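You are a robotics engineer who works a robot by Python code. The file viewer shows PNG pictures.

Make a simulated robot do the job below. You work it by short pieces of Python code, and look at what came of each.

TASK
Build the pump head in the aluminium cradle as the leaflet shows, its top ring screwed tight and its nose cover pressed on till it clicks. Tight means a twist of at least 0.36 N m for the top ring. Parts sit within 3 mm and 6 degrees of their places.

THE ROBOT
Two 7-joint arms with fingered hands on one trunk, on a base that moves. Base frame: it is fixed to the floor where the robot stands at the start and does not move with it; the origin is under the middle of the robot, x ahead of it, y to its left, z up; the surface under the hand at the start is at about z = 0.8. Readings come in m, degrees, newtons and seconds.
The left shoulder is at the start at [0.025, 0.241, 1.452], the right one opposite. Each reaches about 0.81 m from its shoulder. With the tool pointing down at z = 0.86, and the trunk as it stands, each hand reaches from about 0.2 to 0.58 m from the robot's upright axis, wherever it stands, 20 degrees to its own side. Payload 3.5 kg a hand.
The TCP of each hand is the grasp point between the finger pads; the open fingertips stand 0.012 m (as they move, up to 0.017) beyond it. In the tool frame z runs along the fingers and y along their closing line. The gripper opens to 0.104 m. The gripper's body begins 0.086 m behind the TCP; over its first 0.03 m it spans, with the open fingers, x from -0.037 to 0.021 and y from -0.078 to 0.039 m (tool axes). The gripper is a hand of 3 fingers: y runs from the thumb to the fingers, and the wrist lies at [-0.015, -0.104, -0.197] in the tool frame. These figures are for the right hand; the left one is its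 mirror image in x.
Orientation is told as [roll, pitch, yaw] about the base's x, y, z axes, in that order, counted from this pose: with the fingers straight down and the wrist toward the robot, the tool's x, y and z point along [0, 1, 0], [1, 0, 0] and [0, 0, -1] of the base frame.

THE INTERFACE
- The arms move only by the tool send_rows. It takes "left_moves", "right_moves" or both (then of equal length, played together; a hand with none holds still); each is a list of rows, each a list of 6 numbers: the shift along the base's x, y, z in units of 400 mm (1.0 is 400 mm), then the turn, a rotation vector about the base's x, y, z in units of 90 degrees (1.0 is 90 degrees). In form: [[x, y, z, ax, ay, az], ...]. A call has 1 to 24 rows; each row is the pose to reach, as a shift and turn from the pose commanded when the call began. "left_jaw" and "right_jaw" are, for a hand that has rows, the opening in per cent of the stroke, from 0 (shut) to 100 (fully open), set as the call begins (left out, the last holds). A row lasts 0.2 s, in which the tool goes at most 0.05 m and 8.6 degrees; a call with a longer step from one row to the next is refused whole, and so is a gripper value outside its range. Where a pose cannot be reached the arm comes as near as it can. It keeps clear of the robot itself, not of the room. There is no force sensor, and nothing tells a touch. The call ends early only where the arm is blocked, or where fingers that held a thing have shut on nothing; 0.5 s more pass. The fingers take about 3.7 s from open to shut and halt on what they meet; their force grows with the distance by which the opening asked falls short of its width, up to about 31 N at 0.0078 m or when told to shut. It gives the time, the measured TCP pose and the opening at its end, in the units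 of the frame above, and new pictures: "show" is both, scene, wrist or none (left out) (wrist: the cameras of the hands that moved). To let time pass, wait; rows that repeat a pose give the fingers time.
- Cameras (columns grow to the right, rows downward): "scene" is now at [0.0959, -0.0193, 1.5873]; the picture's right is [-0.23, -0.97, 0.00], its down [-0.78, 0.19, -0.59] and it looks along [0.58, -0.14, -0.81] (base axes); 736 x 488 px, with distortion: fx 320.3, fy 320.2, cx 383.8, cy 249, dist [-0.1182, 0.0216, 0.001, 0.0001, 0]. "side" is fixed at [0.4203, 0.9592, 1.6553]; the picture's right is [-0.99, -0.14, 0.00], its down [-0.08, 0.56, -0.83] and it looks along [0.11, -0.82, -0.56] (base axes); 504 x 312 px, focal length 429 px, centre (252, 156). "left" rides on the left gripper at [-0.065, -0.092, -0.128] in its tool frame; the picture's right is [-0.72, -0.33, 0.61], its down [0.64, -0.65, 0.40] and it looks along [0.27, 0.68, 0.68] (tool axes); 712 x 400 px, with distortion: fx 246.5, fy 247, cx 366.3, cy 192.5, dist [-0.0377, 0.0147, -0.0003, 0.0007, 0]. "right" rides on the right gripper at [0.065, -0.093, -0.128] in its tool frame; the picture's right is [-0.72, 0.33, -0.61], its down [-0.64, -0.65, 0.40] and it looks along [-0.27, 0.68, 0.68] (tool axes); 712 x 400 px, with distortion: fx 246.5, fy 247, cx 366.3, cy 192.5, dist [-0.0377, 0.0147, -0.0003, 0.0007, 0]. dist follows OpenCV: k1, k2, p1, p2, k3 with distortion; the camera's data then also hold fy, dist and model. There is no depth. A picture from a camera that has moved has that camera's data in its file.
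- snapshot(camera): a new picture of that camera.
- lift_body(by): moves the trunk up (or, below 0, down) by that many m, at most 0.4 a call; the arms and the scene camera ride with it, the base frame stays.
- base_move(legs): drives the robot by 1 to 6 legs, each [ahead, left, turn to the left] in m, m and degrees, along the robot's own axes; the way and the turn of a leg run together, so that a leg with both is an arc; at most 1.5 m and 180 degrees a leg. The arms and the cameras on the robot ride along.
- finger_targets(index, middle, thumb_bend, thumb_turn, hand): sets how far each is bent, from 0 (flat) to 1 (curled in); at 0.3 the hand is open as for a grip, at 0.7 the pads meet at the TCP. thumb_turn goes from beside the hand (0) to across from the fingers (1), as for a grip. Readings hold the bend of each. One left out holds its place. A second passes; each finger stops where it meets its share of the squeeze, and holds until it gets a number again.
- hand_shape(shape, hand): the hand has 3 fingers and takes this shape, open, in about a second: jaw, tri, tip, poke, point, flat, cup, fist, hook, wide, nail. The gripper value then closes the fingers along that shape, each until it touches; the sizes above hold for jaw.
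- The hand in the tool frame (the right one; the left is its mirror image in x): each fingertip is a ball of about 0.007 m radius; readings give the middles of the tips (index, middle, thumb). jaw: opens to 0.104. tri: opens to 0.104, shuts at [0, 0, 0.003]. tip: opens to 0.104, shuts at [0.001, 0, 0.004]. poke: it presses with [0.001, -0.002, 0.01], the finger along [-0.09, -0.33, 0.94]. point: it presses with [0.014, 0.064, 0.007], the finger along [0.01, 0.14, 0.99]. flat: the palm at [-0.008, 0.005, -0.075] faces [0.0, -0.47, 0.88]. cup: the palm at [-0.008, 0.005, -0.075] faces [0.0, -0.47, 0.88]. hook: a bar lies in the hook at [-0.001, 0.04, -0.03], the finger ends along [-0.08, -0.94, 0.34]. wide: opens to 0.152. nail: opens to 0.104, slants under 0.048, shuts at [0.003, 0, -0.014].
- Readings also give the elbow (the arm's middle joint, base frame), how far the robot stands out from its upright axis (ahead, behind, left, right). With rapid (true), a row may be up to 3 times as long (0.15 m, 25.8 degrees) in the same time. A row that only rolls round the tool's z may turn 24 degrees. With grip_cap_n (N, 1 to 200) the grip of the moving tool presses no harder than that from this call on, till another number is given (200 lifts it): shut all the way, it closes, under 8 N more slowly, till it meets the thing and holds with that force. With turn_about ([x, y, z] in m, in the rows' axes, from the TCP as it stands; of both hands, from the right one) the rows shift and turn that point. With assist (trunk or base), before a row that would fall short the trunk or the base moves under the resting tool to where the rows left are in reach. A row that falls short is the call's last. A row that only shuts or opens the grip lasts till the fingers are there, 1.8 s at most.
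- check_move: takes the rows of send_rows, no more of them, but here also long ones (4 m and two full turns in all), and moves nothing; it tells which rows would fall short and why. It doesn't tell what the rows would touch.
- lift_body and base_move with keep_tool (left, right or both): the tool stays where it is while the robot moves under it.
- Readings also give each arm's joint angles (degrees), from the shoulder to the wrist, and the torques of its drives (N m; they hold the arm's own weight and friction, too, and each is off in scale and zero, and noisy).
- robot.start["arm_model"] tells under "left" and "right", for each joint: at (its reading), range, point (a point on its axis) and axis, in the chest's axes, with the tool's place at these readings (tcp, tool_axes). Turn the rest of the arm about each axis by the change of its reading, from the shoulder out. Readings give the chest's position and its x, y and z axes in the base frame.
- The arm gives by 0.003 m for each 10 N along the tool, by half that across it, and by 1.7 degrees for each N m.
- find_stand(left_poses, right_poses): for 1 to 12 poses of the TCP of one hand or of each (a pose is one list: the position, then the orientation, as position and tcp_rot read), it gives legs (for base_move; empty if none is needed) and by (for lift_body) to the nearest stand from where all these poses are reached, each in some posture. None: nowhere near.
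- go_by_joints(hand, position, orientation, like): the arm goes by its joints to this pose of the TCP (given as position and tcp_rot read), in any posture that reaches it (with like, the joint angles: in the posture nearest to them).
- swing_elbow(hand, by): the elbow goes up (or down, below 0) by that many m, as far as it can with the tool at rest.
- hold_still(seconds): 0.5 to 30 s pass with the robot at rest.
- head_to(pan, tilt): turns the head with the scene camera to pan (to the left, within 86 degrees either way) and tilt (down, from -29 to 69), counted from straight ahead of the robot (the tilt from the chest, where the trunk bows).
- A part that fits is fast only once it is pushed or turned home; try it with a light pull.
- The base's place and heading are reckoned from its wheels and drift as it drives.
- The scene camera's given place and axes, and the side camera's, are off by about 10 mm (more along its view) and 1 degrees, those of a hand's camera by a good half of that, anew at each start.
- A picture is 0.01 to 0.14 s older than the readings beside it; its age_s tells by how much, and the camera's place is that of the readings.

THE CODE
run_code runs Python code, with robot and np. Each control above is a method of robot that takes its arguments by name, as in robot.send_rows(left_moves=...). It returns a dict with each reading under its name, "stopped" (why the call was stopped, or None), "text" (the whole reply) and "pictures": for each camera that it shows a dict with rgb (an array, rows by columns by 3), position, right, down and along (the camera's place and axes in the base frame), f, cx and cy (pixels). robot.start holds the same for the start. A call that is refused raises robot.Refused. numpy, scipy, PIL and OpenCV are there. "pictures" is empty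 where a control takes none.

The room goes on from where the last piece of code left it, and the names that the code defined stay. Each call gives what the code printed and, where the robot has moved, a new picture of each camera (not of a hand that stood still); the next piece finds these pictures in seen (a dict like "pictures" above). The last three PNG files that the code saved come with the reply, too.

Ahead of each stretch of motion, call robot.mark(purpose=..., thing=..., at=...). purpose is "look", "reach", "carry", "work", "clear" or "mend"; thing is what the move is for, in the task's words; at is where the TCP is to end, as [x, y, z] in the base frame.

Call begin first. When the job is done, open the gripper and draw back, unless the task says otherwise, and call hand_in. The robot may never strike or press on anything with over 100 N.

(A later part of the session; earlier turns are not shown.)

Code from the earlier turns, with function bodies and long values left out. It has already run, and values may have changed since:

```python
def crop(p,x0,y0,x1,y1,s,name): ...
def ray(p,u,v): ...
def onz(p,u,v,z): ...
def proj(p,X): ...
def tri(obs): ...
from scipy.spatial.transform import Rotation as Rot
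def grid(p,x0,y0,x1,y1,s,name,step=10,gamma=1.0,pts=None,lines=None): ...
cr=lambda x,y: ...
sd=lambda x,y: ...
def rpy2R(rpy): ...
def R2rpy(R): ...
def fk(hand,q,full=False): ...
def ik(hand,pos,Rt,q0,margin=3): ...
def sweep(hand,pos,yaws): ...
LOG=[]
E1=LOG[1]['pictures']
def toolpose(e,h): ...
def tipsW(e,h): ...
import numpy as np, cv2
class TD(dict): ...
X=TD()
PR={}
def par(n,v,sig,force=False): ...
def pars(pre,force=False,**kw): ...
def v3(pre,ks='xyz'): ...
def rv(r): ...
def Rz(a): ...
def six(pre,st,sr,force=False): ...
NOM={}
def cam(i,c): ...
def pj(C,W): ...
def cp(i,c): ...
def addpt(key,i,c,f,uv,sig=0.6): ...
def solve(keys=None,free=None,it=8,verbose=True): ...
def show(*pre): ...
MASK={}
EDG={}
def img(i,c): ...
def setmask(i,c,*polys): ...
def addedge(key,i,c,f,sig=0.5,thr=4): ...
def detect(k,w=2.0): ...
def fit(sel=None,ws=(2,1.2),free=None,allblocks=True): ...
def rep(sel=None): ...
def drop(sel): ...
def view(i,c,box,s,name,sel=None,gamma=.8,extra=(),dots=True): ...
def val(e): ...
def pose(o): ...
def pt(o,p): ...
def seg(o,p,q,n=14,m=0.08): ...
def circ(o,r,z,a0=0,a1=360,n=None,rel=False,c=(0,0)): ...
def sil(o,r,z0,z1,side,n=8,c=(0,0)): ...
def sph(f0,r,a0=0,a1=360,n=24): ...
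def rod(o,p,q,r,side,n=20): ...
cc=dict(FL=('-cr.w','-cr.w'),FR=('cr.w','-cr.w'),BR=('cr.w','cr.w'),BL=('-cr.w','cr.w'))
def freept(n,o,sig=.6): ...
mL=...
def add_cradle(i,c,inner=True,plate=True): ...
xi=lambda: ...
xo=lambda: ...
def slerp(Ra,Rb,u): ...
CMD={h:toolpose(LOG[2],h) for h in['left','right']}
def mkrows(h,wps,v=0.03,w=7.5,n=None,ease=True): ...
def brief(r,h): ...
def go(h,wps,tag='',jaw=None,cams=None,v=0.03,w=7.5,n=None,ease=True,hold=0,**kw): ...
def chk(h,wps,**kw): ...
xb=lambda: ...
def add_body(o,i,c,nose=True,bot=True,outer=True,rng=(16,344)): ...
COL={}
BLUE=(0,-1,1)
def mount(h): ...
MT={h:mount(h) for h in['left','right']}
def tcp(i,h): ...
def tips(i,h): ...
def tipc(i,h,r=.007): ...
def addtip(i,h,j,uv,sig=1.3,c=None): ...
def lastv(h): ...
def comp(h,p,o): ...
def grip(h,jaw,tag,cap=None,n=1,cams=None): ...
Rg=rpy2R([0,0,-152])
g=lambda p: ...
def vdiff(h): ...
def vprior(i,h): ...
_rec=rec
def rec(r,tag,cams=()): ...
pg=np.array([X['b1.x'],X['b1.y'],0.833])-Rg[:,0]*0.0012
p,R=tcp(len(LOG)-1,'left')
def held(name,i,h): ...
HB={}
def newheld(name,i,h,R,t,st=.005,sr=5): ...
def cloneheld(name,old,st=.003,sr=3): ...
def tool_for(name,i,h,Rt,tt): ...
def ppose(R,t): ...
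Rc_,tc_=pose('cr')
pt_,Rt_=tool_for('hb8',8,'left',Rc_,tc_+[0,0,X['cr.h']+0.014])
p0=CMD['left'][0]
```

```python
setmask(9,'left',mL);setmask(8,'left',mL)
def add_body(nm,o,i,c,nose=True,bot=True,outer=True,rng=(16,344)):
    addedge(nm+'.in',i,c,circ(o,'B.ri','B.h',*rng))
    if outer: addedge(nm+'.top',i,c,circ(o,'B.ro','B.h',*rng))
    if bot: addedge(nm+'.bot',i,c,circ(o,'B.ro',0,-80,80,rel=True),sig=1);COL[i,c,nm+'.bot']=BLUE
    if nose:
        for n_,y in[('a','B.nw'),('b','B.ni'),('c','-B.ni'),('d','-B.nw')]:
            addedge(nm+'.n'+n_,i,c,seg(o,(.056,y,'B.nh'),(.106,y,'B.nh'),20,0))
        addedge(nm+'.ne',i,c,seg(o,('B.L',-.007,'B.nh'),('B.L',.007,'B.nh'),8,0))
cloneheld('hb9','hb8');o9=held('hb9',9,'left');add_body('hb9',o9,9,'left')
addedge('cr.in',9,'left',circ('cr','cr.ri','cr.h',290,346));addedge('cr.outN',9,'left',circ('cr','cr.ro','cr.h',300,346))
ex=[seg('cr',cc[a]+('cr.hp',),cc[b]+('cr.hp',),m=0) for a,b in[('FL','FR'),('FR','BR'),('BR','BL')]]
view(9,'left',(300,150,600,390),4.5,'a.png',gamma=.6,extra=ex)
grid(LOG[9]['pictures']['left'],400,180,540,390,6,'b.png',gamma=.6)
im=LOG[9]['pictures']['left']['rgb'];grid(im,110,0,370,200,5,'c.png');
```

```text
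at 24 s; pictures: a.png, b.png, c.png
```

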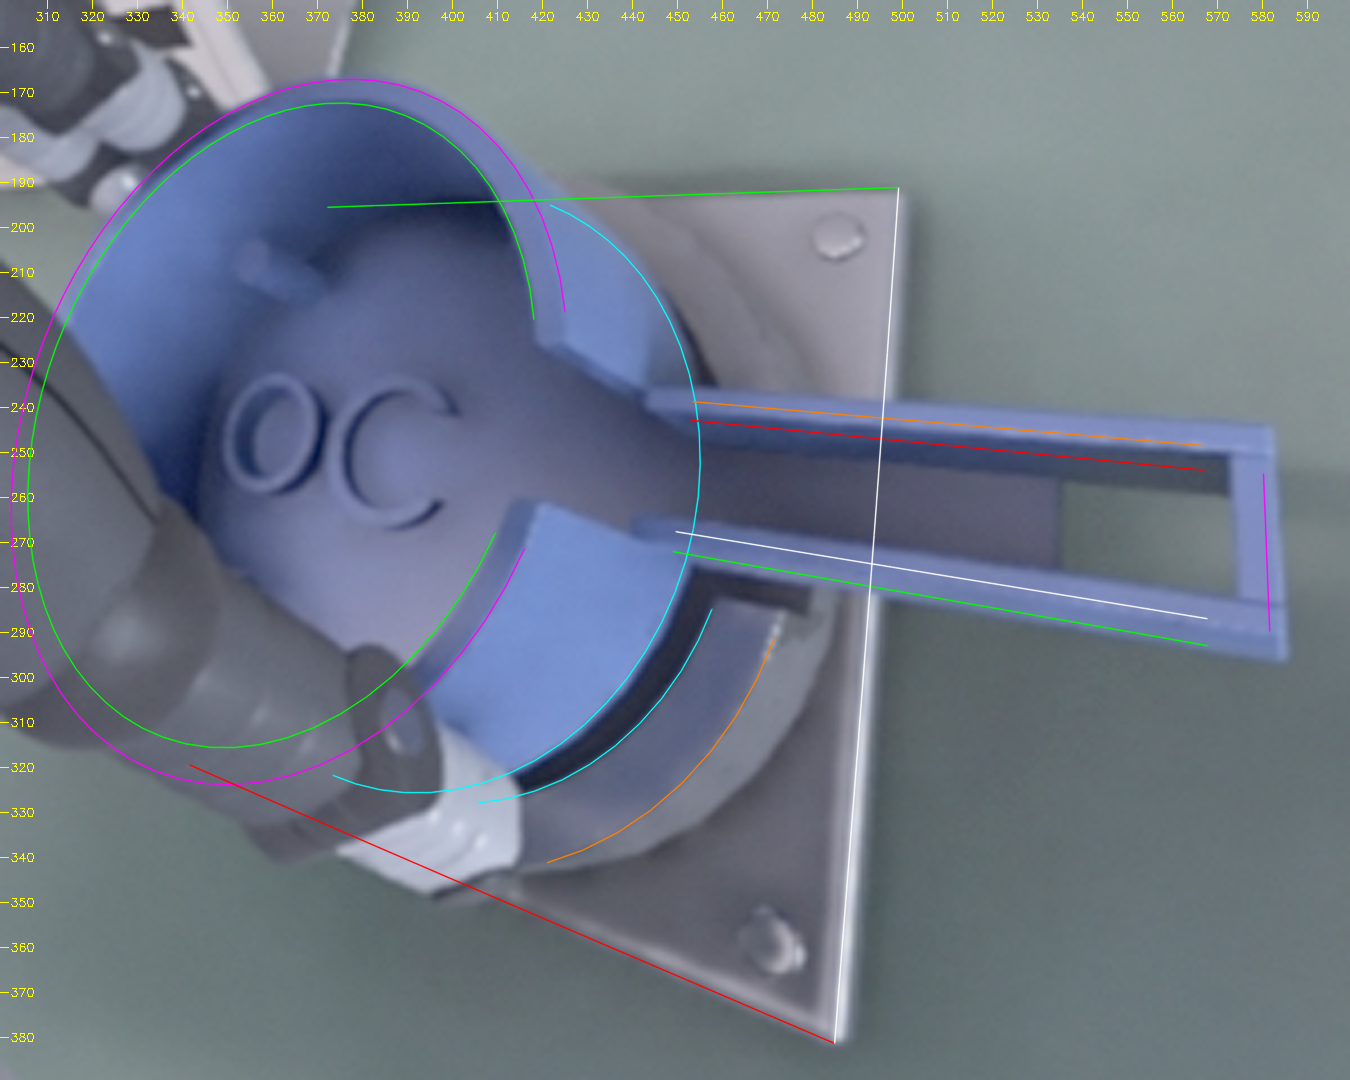

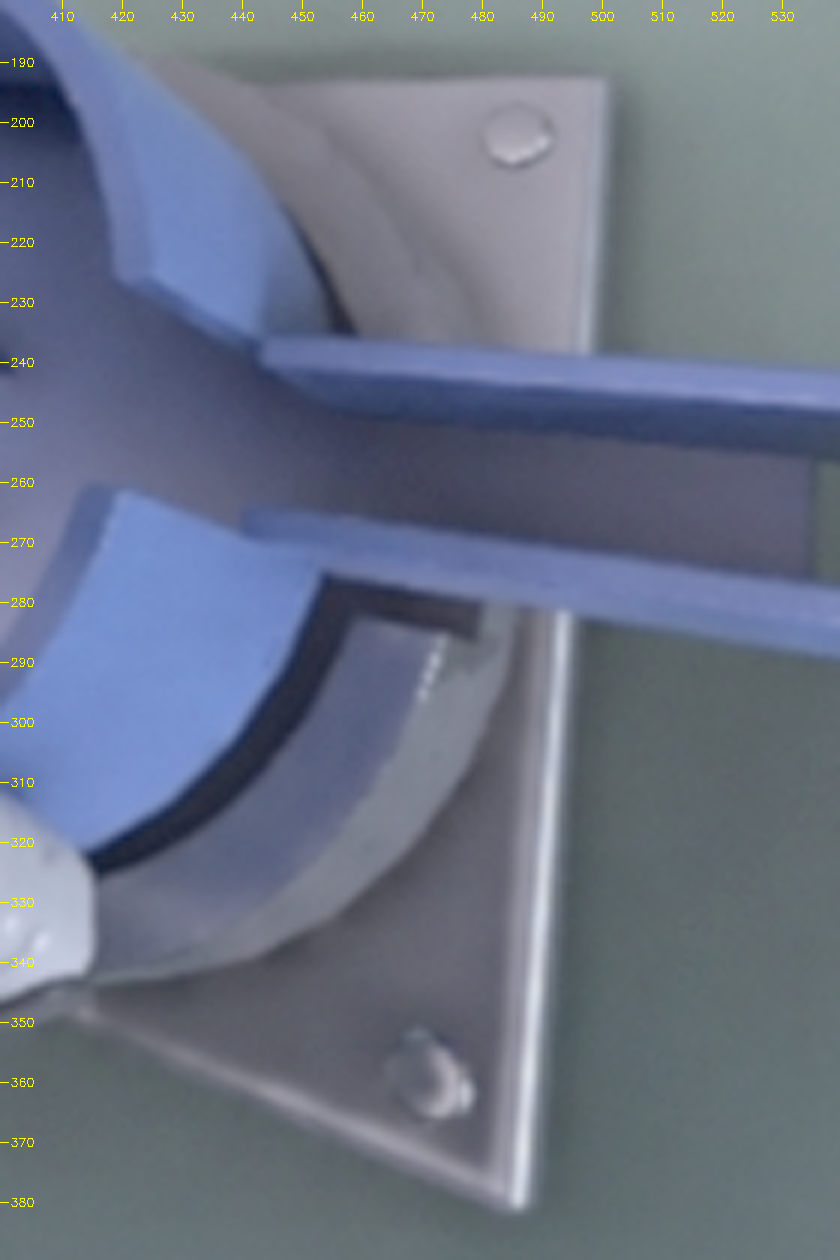

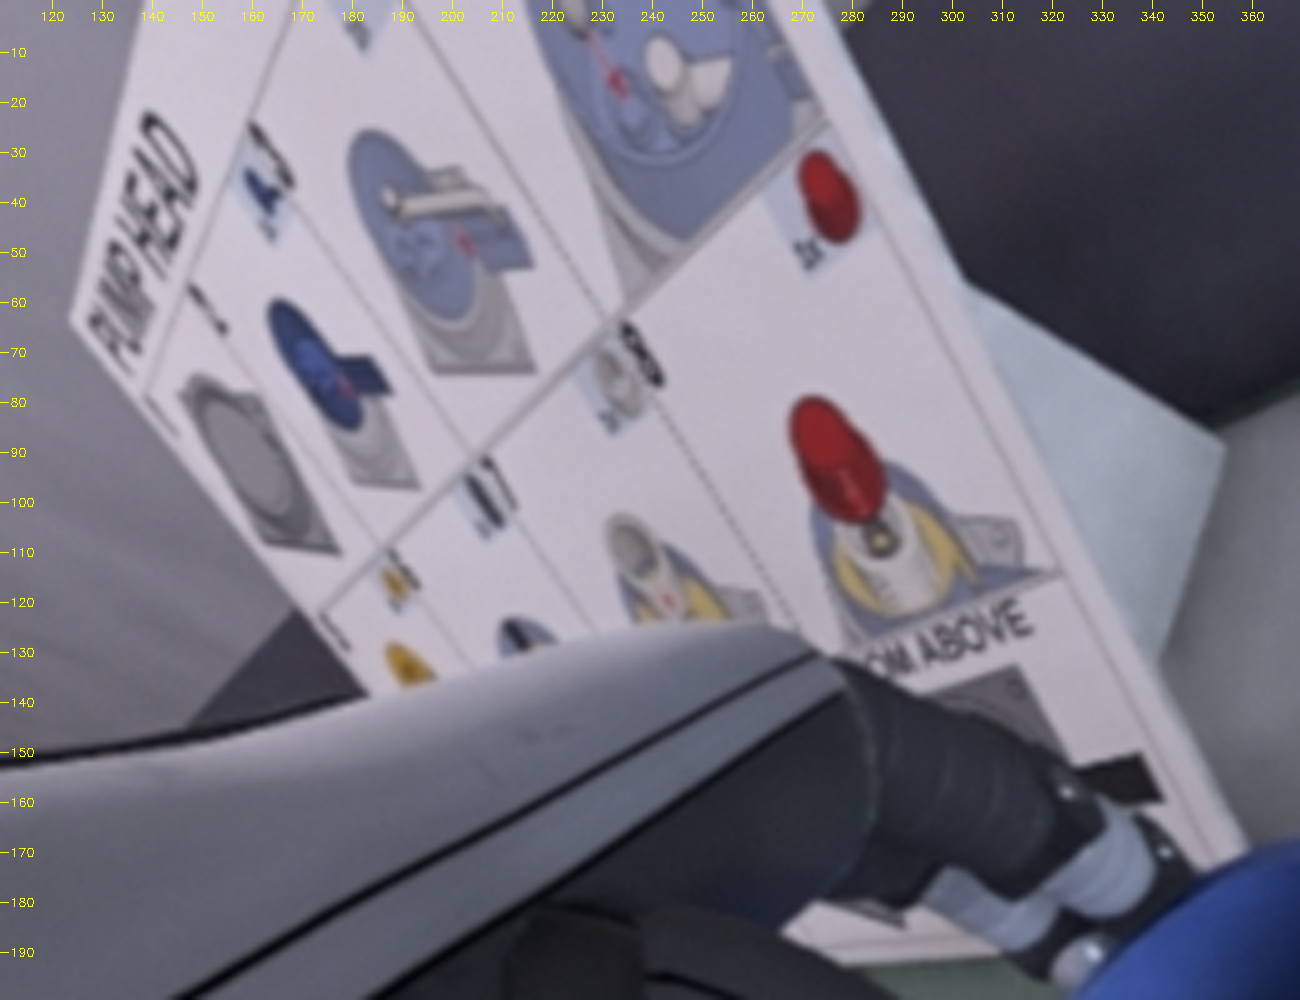

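```python
addpt('hb9.p1',9,'left',pt(o9,(xb,'B.sw','B.h')),np.array([425.7,225.3]),1);addpt('hb9.p2',9,'left',pt(o9,(xb,'-B.sw','B.h')),np.array([419.3,261]),1)
addpt('hb9.p3',9,'left',pt(o9,('B.L','B.nw','B.nh')),np.array([582.3,244]),1);addpt('hb9.p4',9,'left',pt(o9,('B.L','-B.nw','B.nh')),np.array([584.5,290]),2)
solve(free=lambda n:n.startswith('hb9'))
addpt('p.n3',9,'left',pt('cr',(xi,'-cr.nw','cr.h')),np.array([459,282.7]));addpt('p.n4',9,'left',pt('cr',(xo,'-cr.nw','cr.h')),np.array([474.3,285.3]))
addpt('p.n4f',9,'left',pt('cr',(xo,'-cr.nw','cr.hf')),np.array([479.3,286.3]))
addpt('p.sBR',9,'left',pt('cr',('cr.s','cr.s','cr.hs')),np.array([485.7,202]));addpt('p.sFR',9,'left',pt('cr',('cr.s','-cr.s','cr.hs')),np.array([471,359]),1)
addedge('cr.eB',9,'left',seg('cr',(.035,'cr.w','cr.hp'),('cr.w','cr.w','cr.hp')))
addedge('cr.in2',9,'left',circ('cr','cr.ri','cr.h',17,33))
addedge('cr.foot',9,'left',circ('cr','cr.ro','cr.hp',300,346),sig=1)
fit(lambda k:k[0]==9,ws=(2,1.5,1.2));show('cr','B','v9left')
print(ppose(*o9()),ppose(*pose('cr')))
view(9,'left',(300,150,600,390),4.5,'a.png',gamma=.6);rep(lambda k:k[0]==9)
```

```text
n 8 params 6 med|r| 0.27
n 2951 params 192 med|r| 0.24
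n 2954 params 192 med|r| 0.24
n 2952 params 192 med|r| 0.23
cr x=600.25(0.44) y=-218.64(0.41) c=-104.99(0.15) w=63.75(0.18) hp=6.39(0.61) h=30.41(0.57) hf=18.84(0.65) ri=50.48(0.09) ro=59.76(0.11) nw=10.48(0.18) s=54.95(0.16) hs=7.32(0.73)
B ro=49.59(0.13) ri=45.58(0.12) h=42.56(0.26) L=110.41(0.29) nw=9.16(0.04) nh=22.36(0.33) sw=9.06(0.17) ni=6.72(0.03) hf=4.00(0.00)
v9left x=-0.03(0.37) y=-0.08(0.39) z=0.47(0.41) a=0.00(0.07) b=-0.03(0.06) c=0.01(0.07)
(array([ 601.1, -221. ,  845.4]), array([-104.45,   -1.18,    1.05])) (array([ 600.3, -218.6,  801.2]), array([-104.99,    0.  ,    0.  ]))
(9, 'left', 'hb9.p1') 2 mean -0.03 rms 0.25
(9, 'left', 'hb9.p2') 2 mean 0.24 rms 0.28
(9, 'left', 'hb9.p3') 2 mean 0.28 rms 0.30
(9, 'left', 'hb9.p4') 2 mean 0.31 rms 0.33
(9, 'left', 'p.n3') 2 mean -0.36 rms 0.38
(9, 'left', 'p.n4') 2 mean -0.39 rms 0.64
(9, 'left', 'p.n4f') 2 mean 0.42 rms 1.07
(9, 'left', 'p.sBR') 2 mean 0.07 rms 0.21
(9, 'left', 'p.sFR') 2 mean 0.03 rms 0.08
(9, 'left', 'hb9.in') 22 mean -0.09 rms 0.34
(9, 'left', 'hb9.top') 24 mean 0.14 rms 0.41
(9, 'left', 'hb9.bot') 17 mean 0.07 rms 0.35
(9, 'left', 'hb9.na') 20 mean 0.13 rms 0.33
(9, 'left', 'hb9.nb') 20 mean -0.33 rms 0.35
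(9, 'left', 'hb9.nc') 20 mean 0.41 rms 0.45
(9, 'left', 'hb9.nd') 17 mean -0.17 rms 0.39
(9, 'left', 'hb9.ne') 8 mean -0.11 rms 0.20
(9, 'left', 'cr.in') 8 mean 0.05 rms 0.10
(9, 'left', 'cr.outN') 8 mean 0.13 rms 0.55
(9, 'left', 'cr.eB') 14 mean -0.09 rms 0.16
(9, 'left', 'cr.in2') 4 mean 0.26 rms 0.49
(9, 'left', 'cr.foot') 9 mean -0.16 rms 0.21
at 24 s; pictures: a.png
```

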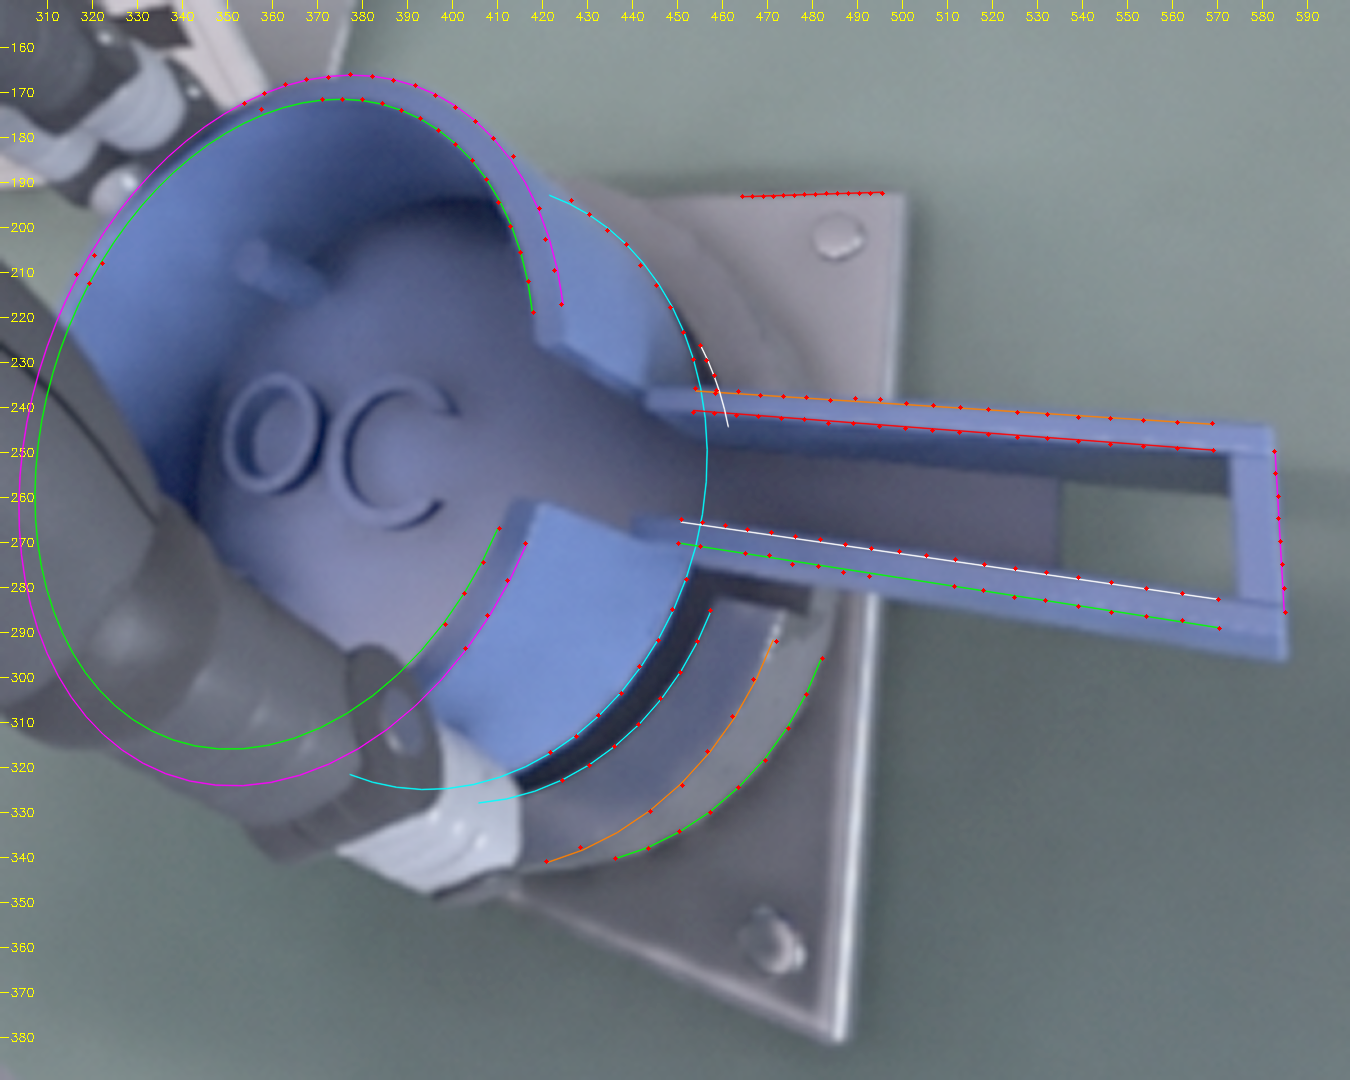

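```python
def body_step(i,prev):
    nm='hb%d'%i;setmask(i,'left',mL);cloneheld(nm,prev,.001,1);o=held(nm,i,'left');add_body(nm,o,i,'left',bot=False)
    addedge('cr.in',i,'left',circ('cr','cr.ri','cr.h',300,346));addedge('cr.outN',i,'left',circ('cr','cr.ro','cr.h',310,346),sig=1)
    addedge('cr.eB',i,'left',seg('cr',(.035,'cr.w','cr.hp'),('cr.w','cr.w','cr.hp')))
    addedge('cr.foot',i,'left',circ('cr','cr.ro','cr.hp',305,346),sig=1)
    return o
Rc_,tc_=pose('cr')
tg=tool_for('hb9',9,'left',Rc_,tc_+[0,0,X['cr.h']+0.003])
e=go('left',[comp('left',*tg)],'L body at rim',v=0.006,hold=1)
o10=body_step(10,'hb9')
fit(lambda k:k[0]==10,ws=(2,1.5,1.2));show('v10left')
print(ppose(*o10()),ppose(*pose('cr')))
view(10,'left',(300,150,600,390),4.5,'a.png',gamma=.6);rep(lambda k:k[0]==10)
```

```text
# 10 L body at rim stopped: None
t 25.1 pos [0.601, -0.2186, 0.8685] rot [1.8, -0.2, 26.2] w 0.0944 bend [0.32, 0.34, 0.33, 0.98]
 tips [[-0.0061, 0.0571, 0.0037], [0.0112, 0.0537, 0.0041], [0.0002, -0.0574, 0.0018]] 
 q [44.7, -11.7, -85.4, 72.3, 9.1, -109.6, 118.2] tau [13.97, -8.36, 4.43, 4.76, -0.35, -0.48, -0.04] chest [0.2764, -0.0702, 1.3124]
 cmd [ 0.5997 -0.2179  0.8691] [ 1.8 -0.2 26.1]
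["left joints allow a turn about the tool's z of: [120.0, -10.0]"]
n 3087 params 204 med|r| 0.24
n 3108 params 204 med|r| 0.25
n 3106 params 204 med|r| 0.25
v10left x=0.68(0.35) y=0.09(0.35) z=0.80(0.42) a=0.01(0.07) b=-0.03(0.07) c=0.03(0.07)
(array([ 600.4, -218.1,  833.5]), array([-105.2 ,    0.8 ,   -0.62])) (array([ 600.2, -218.7,  801.1]), array([-105.01,    0.  ,    0.  ]))
(10, 'left', 'hb10.in') 22 mean -0.08 rms 0.28
(10, 'left', 'hb10.top') 20 mean 0.11 rms 0.27
(10, 'left', 'hb10.na') 20 mean 0.14 rms 0.35
(10, 'left', 'hb10.nb') 20 mean -0.34 rms 0.37
(10, 'left', 'hb10.nc') 20 mean 0.31 rms 0.37
(10, 'left', 'hb10.nd') 8 mean -0.29 rms 0.48
(10, 'left', 'hb10.ne') 8 mean -0.05 rms 0.13
(10, 'left', 'cr.in') 7 mean -0.03 rms 0.18
(10, 'left', 'cr.outN') 7 mean 0.43 rms 0.61
(10, 'left', 'cr.eB') 14 mean -0.03 rms 0.10
(10, 'left', 'cr.foot') 8 mean -0.20 rms 0.27
at 25 s; pictures: scene, left, side, a.png
```

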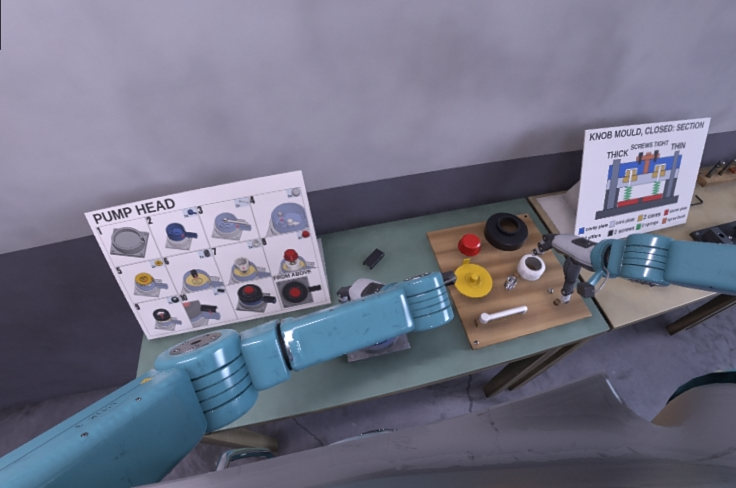

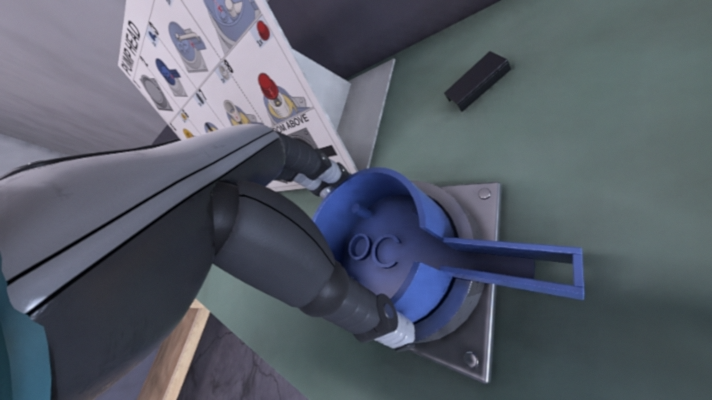

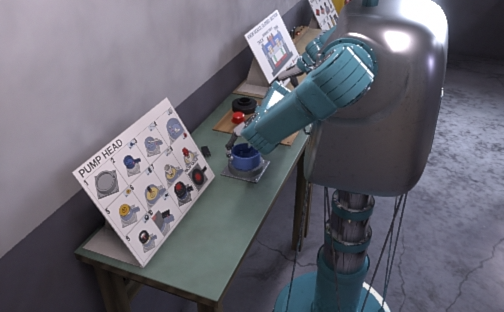

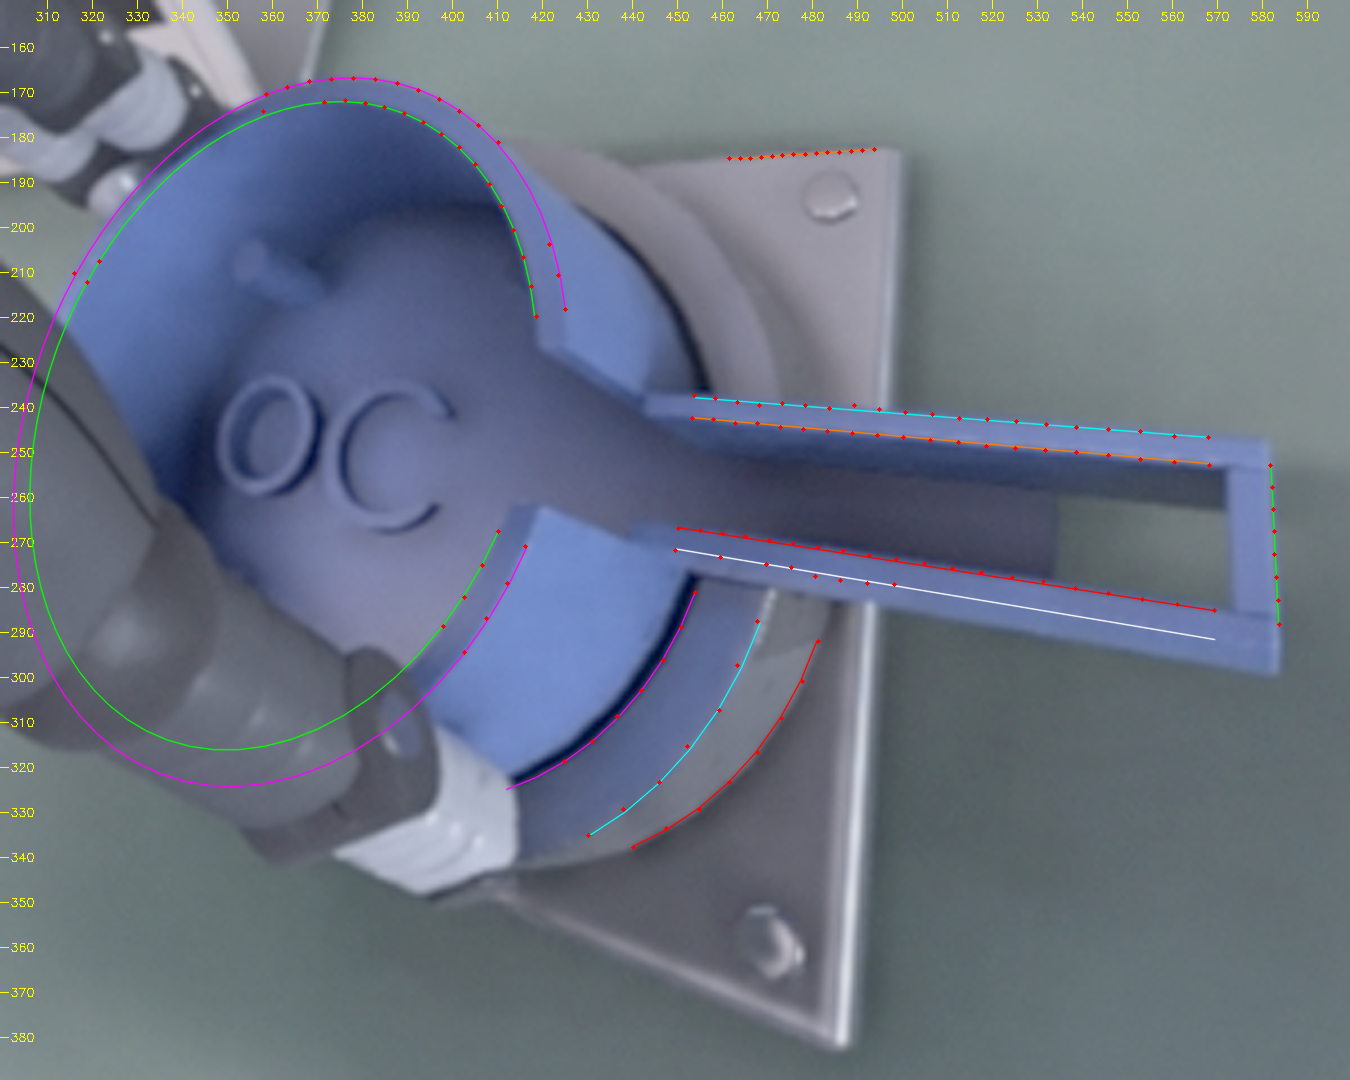

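```python
p0=CMD['left'][0]
e=go('left',[(p0+[-.0001,-.0004,-.001],None),(p0+[-.0001,-.0004,-.014],None)],'L body in',v=0.004)
o11=body_step(11,'hb10')
fit(lambda k:k[0]==11,ws=(3,2,1.2));show('v11left')
print(ppose(*o11()),ppose(*pose('cr')),X['cr.hf'])
view(11,'left',(300,150,600,390),4.5,'a.png',gamma=.6);
```

```text
# 11 L body in stopped: None
t 26.4 pos [0.6003, -0.2195, 0.8554] rot [1.6, -0.1, 26.2] w 0.094 bend [0.32, 0.34, 0.34, 0.98]
 tips [[-0.0061, 0.0571, 0.0037], [0.0112, 0.0537, 0.0041], [0.0002, -0.0574, 0.0018]] 
 q [43.8, -12.3, -85.8, 69.2, 8.4, -107.0, 118.4] tau [11.46, -7.53, 3.62, 3.86, -0.26, 0.03, 0.0] chest [0.2759, -0.0699, 1.3125]
 cmd [ 0.5996 -0.2183  0.8551] [ 1.8 -0.2 26.1]
["left joints allow a turn about the tool's z of: [120.0, 0.0]"]
n 3264 params 216 med|r| 0.26
n 3263 params 216 med|r| 0.26
n 3261 params 216 med|r| 0.25
v11left x=0.01(0.34) y=0.29(0.32) z=0.59(0.43) a=-0.04(0.07) b=0.01(0.07) c=-0.02(0.07)
(array([ 600.5, -220.1,  821.2]), array([-104.93,   -0.3 ,    0.04])) (array([ 600.1, -218.8,  800.9]), array([-105.01,    0.  ,    0.  ])) 0.018917123006997102
at 26 s; pictures: scene, left, side, a.png
```

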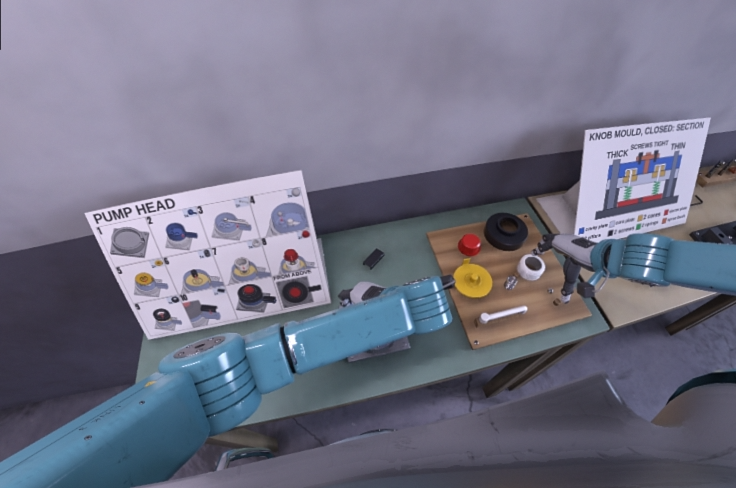

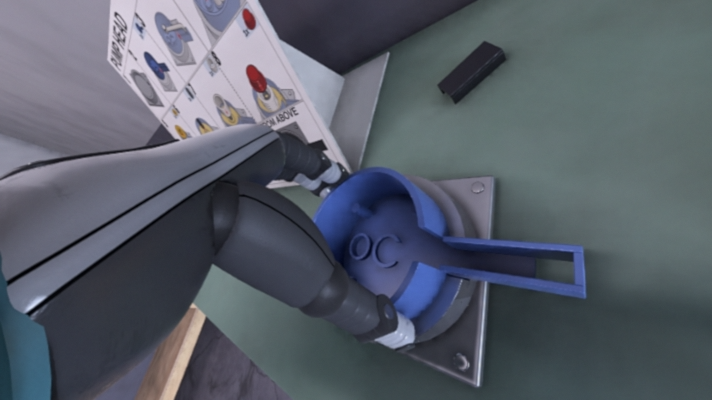

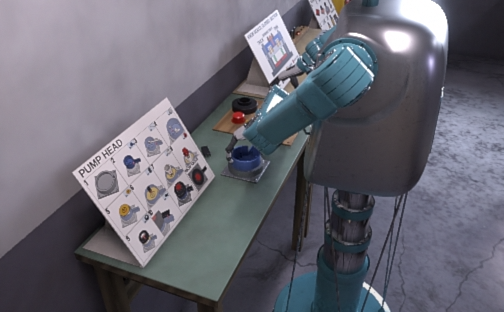

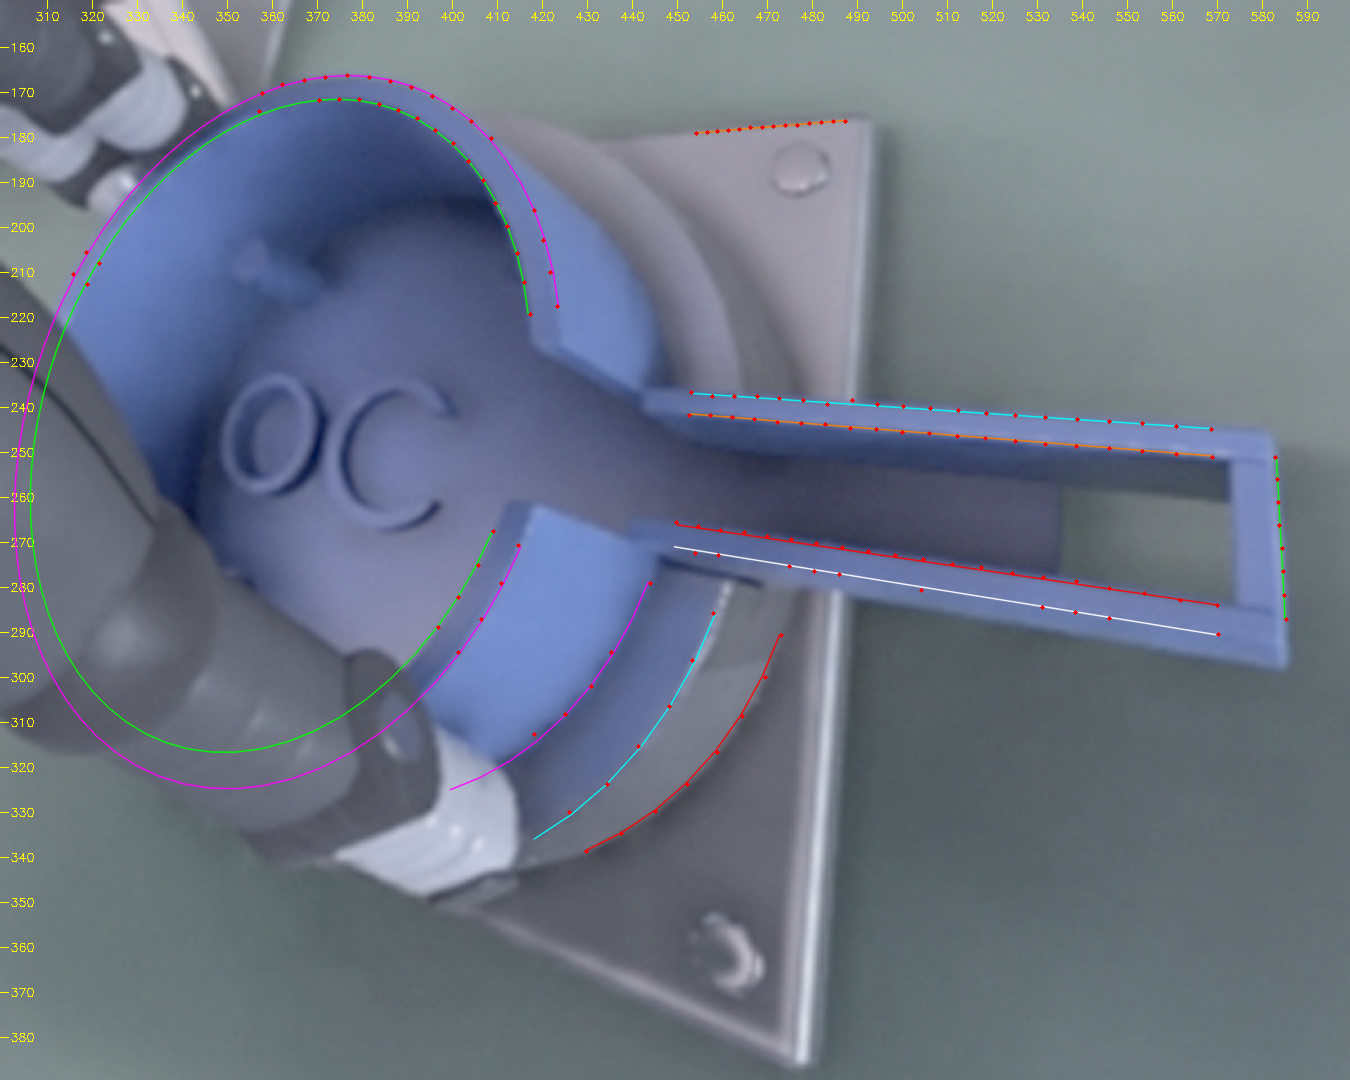

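```python
# inner details of the body
pars('B',hs=(.008,.003),bx=(-.021,.004),bro=(.0085,.002),bri=(.006,.002),cro=(.0125,.002),cri=(.0105,.002),hc=(.007,.003),hx=(.093,.005),Li=(.106,.003),pr=(.038,.005),ph=(.024,.005),cx=(0,.003))
for i,o,sc,cs,p1,p2,hl in[(4,'b0',(398.7,262),(423.7,266),(394.3,230),(384,290.5),((548,272),(548,286))),(6,'b1',(379.3,255),(405.3,260),(376,220),(360.5,285),((539,273),(538.7,292))),(7,'b1',(357.7,245.3),(384.3,249.3),(354,207),None,((533,260),(532,279)))]:
    addpt('in.seat',i,'left',pt(o,('B.bx',0,'B.hs')),np.array(sc));addpt('in.c',i,'left',pt(o,('B.cx',0,'B.hc')),np.array(cs),1)
    addpt('in.p1',i,'left',pt(o,(lambda:-X['B.pr']*.7071,lambda:X['B.pr']*.7071,'B.ph')),np.array(p1))
    if p2: addpt('in.p2',i,'left',pt(o,(lambda:-X['B.pr']*.7071,lambda:-X['B.pr']*.7071,'B.ph')),np.array(p2))
    addpt('in.h1',i,'left',pt(o,('B.hx','B.ni','B.hf')),np.array(hl[0]))
addpt('in.seat',5,'left',pt('b1',('B.bx',0,'B.hs')),np.array([323,194.5]),1.5)
addpt('in.p2',5,'left',pt('b1',(lambda:-X['B.pr']*.7071,lambda:-X['B.pr']*.7071,'B.ph')),np.array([303,213.5]),1.5)
addpt('in.h1',5,'left',pt('b1',('B.hx','B.ni','B.hf')),np.array([432.3,194.7]))
inn=lambda n:n in['B.'+k for k in'hs bx bro bri cro cri hc hx Li pr ph cx hf'.split()]
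solve(free=inn)
for i,o in[(4,'b0'),(6,'b1'),(7,'b1'),(9,o9),(11,o11)]:
    addedge('in.bo',i,'left',circ(o,'B.bro','B.hs',-70,70,12,c=('B.bx',0),rel=True));addedge('in.bi',i,'left',circ(o,'B.bri','B.hs',0,360,24,c=('B.bx',0),rel=True))
    addedge('in.ci',i,'left',circ(o,'B.cri','B.hc',90,270,20,c=('B.cx',0)))
    addedge('in.Li',i,'left',seg(o,('B.Li',-.005,'B.nh'),('B.Li',.005,'B.nh'),8,0))
fit(lambda k:k[2].startswith('in.'),free=inn);show('B')
view(7,'left',(330,190,440,290),9,'a.png',gamma=.6,sel=lambda k:k[2].startswith('in.'))
print('head',tri([(cp(2,'right'),112,159),(cp(1,'right'),126,230.5),(cp(0,'right'),313.3,197.7),(cp(0,'left'),663,22.3)]))
print('elbow',tri([(cp(2,'right'),245,256),(cp(1,'right'),211.5,284.5),(cp(0,'right'),347.5,245)]))
print('tip',tri([(cp(2,'right'),239.5,264.5),(cp(1,'right'),209,289),(cp(0,'right'),343,250)]))
grid(E1['right'],100,210,230,305,9,'b.png');grid(LOG[3]['pictures']['scene'],445,250,570,335,10,'c.png');
```

```text
n 34 params 8 med|r| 0.26
n 292 params 11 med|r| 0.41
n 283 params 11 med|r| 0.36
B ro=49.59(0.12) ri=45.63(0.11) h=42.70(0.24) L=110.51(0.24) nw=9.19(0.03) nh=22.56(0.31) sw=9.06(0.17) ni=6.64(0.03) hf=1.11(0.83) hs=6.81(0.41) bx=-24.62(0.36) bro=8.79(0.10) bri=5.99(0.07) cro=12.50(0.00) cri=10.06(0.11) hc=6.18(0.40) hx=91.58(0.20) Li=106.00(0.00) pr=39.58(0.41) ph=20.01(0.52) cx=-0.21(0.31)
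head (array([ 0.4927, -0.4283,  0.8411]), [array([-0.6,  2.9]), array([-0.3, -1. ]), array([ 0.1, -0. ]), array([-0.4, -0.4])])
elbow (array([ 0.4689, -0.5232,  0.8291]), [array([-0. ,  1.6]), array([-0.1, -0.9]), array([ 0.1, -0.1])])
tip (array([ 0.4656, -0.5247,  0.8145]), [array([0.5, 2.1]), array([ 0.1, -0.3]), array([-0.2, -0.8])])
at 26 s; pictures: a.png, b.png, c.png
```

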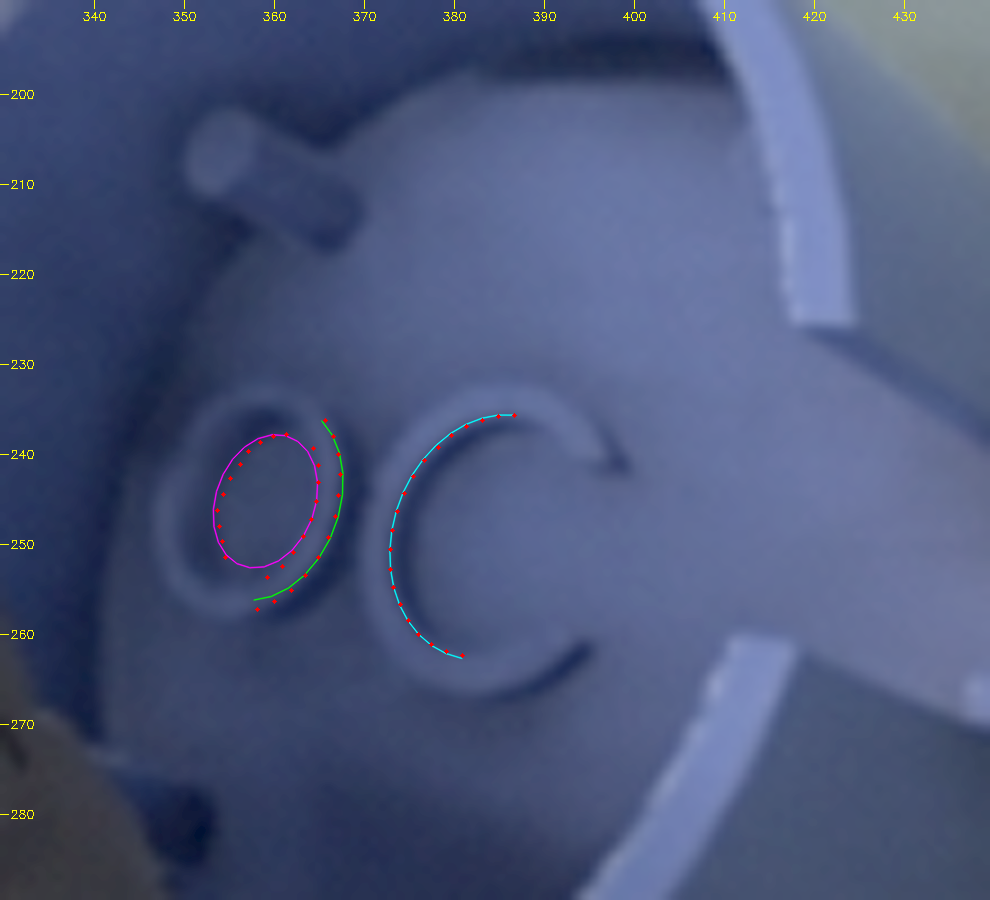

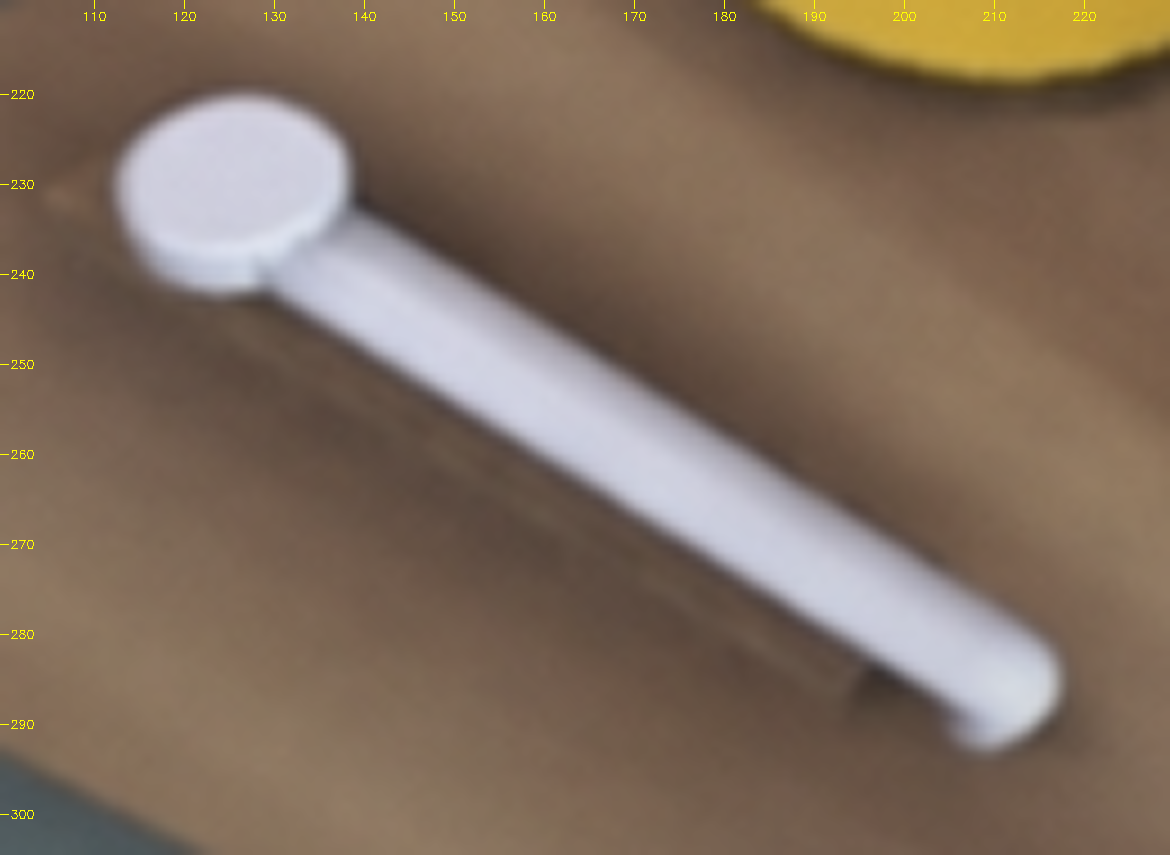

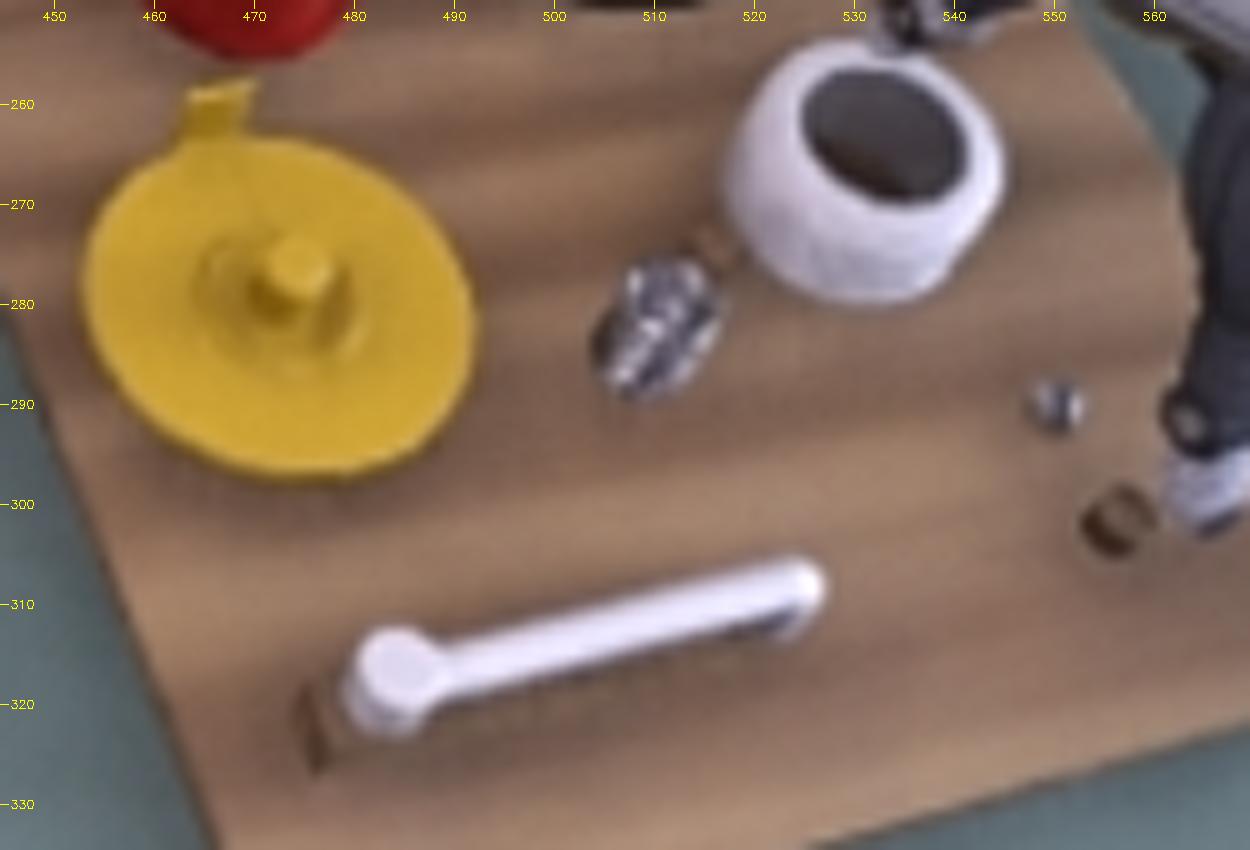

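```python
drop(lambda k:k[2] in('in.bi','in.bo','in.Li'))
setmask(3,'scene',[(526,232),(736,225),(736,310),(560,310),(558,262),(530,256)],[(0,280),(300,280),(300,320),(200,420),(0,420)])
T3=lambda o:tri([(cp(i,c),*uv) for i,c,uv in o])
for n,o in dict(pin=[(2,'right',(243.3,111.7)),(1,'right',(213.5,180.3)),(3,'scene',(474.3,276.5))],sl=[(2,'right',(364,216.7)),(1,'right',(304.7,249.3)),(3,'scene',(533,263.3))],red=[(2,'right',(317.7,98.3)),(1,'right',(275.7,156.3))],ring=[(1,'right',(336.7,190.3)),(2,'right',(391,147)),(0,'scene',cr(1010,163))],spr=[(2,'right',(297.3,193.3)),(1,'right',(252.3,236)),(3,'scene',(512,279))],ball=[(1,'right',(285.3,302.5)),(3,'scene',(550.3,290.3)),(0,'side',sd(890,242))]).items(): print(n,T3(o))
par('bd.z',.806,.004)
pars('tu',x=(.4927,.01),y=(-.4283,.01),z=(.825,.01),c=(np.radians(-104.5),.1))
pars('U',hr=(.009,.003),hh=(.016,.005),r=(.005,.002),az=(.006,.004),L=(.098,.005),dn=(-.010,.01))
def add_tube(nm,o,i,c,bot=True,sig=.5):
    addedge(nm+'.top',i,c,circ(o,'U.hr','U.hh',95,265,16,rel=True),sig)
    for s_ in(-1,1): addedge(nm+'.r%d'%s_,i,c,rod(o,(.018,0,'U.az'),(.088,0,'U.az'),'U.r',s_,24),sig)
for i,c in[(2,'right'),(1,'right'),(0,'right'),(3,'scene'),(0,'left')]: add_tube('tu','tu',i,c)
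for i,c,uv in[(2,'right',(112,159)),(1,'right',(125.7,229)),(3,'scene',(484.3,316.3)),(0,'right',(313.3,197.7))]: addpt('tu.p',i,c,pt('tu',(0,0,'U.hh')),np.array(uv),1)
for i,c,uv in[(2,'right',(245,256)),(1,'right',(211.5,284.5)),(3,'scene',(524,308.3))]: addpt('tu.p2',i,c,pt('tu',('U.L',0,'U.az')),np.array(uv),1.5)
solve();show('mright','tu','U')
view(2,'right',(70,135,270,280),6,'a.png');
```

```text
pin (array([ 0.5833, -0.4699,  0.8393]), [array([-0.9,  1.1]), array([-0.4, -0.3]), array([ 0.1, -0.6])])
sl (array([ 0.543 , -0.6149,  0.84  ]), [array([-0.4,  0.6]), array([-0.3, -0.2]), array([ 0.1, -0.3])])
red (array([ 0.6681, -0.526 ,  0.8372]), [array([0.2, 0.2]), array([-0.2, -0.1])])
ring (array([ 0.6617, -0.6383,  0.8454]), [array([-0.6, -0.8]), array([-0.2,  0.9]), array([ 0.3, -0.2])])
spr (array([ 0.5351, -0.5422,  0.8367]), [array([0.4, 0.1]), array([-0. , -0.4]), array([0. , 0.2])])
ball (array([ 0.4736, -0.6179,  0.8167]), [array([-0.4, -0.5]), array([ 0.4, -0.4]), array([0.2, 0.2])])
n 3408 params 232 med|r| 0.25
mright x=-6.35(0.93) y=4.78(0.82) z=-1.68(1.18) a=-0.02(0.16) b=-0.51(0.16) c=-0.07(0.11)
tu x=493.85(1.10) y=-427.86(0.87) z=824.66(4.14) c=-104.65(0.94)
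U hr=9.00(0.00) hh=16.46(3.94) r=5.00(0.00) az=5.65(3.59) L=98.19(1.34) dn=-10.00(0.00)
at 26 s; pictures: a.png
```

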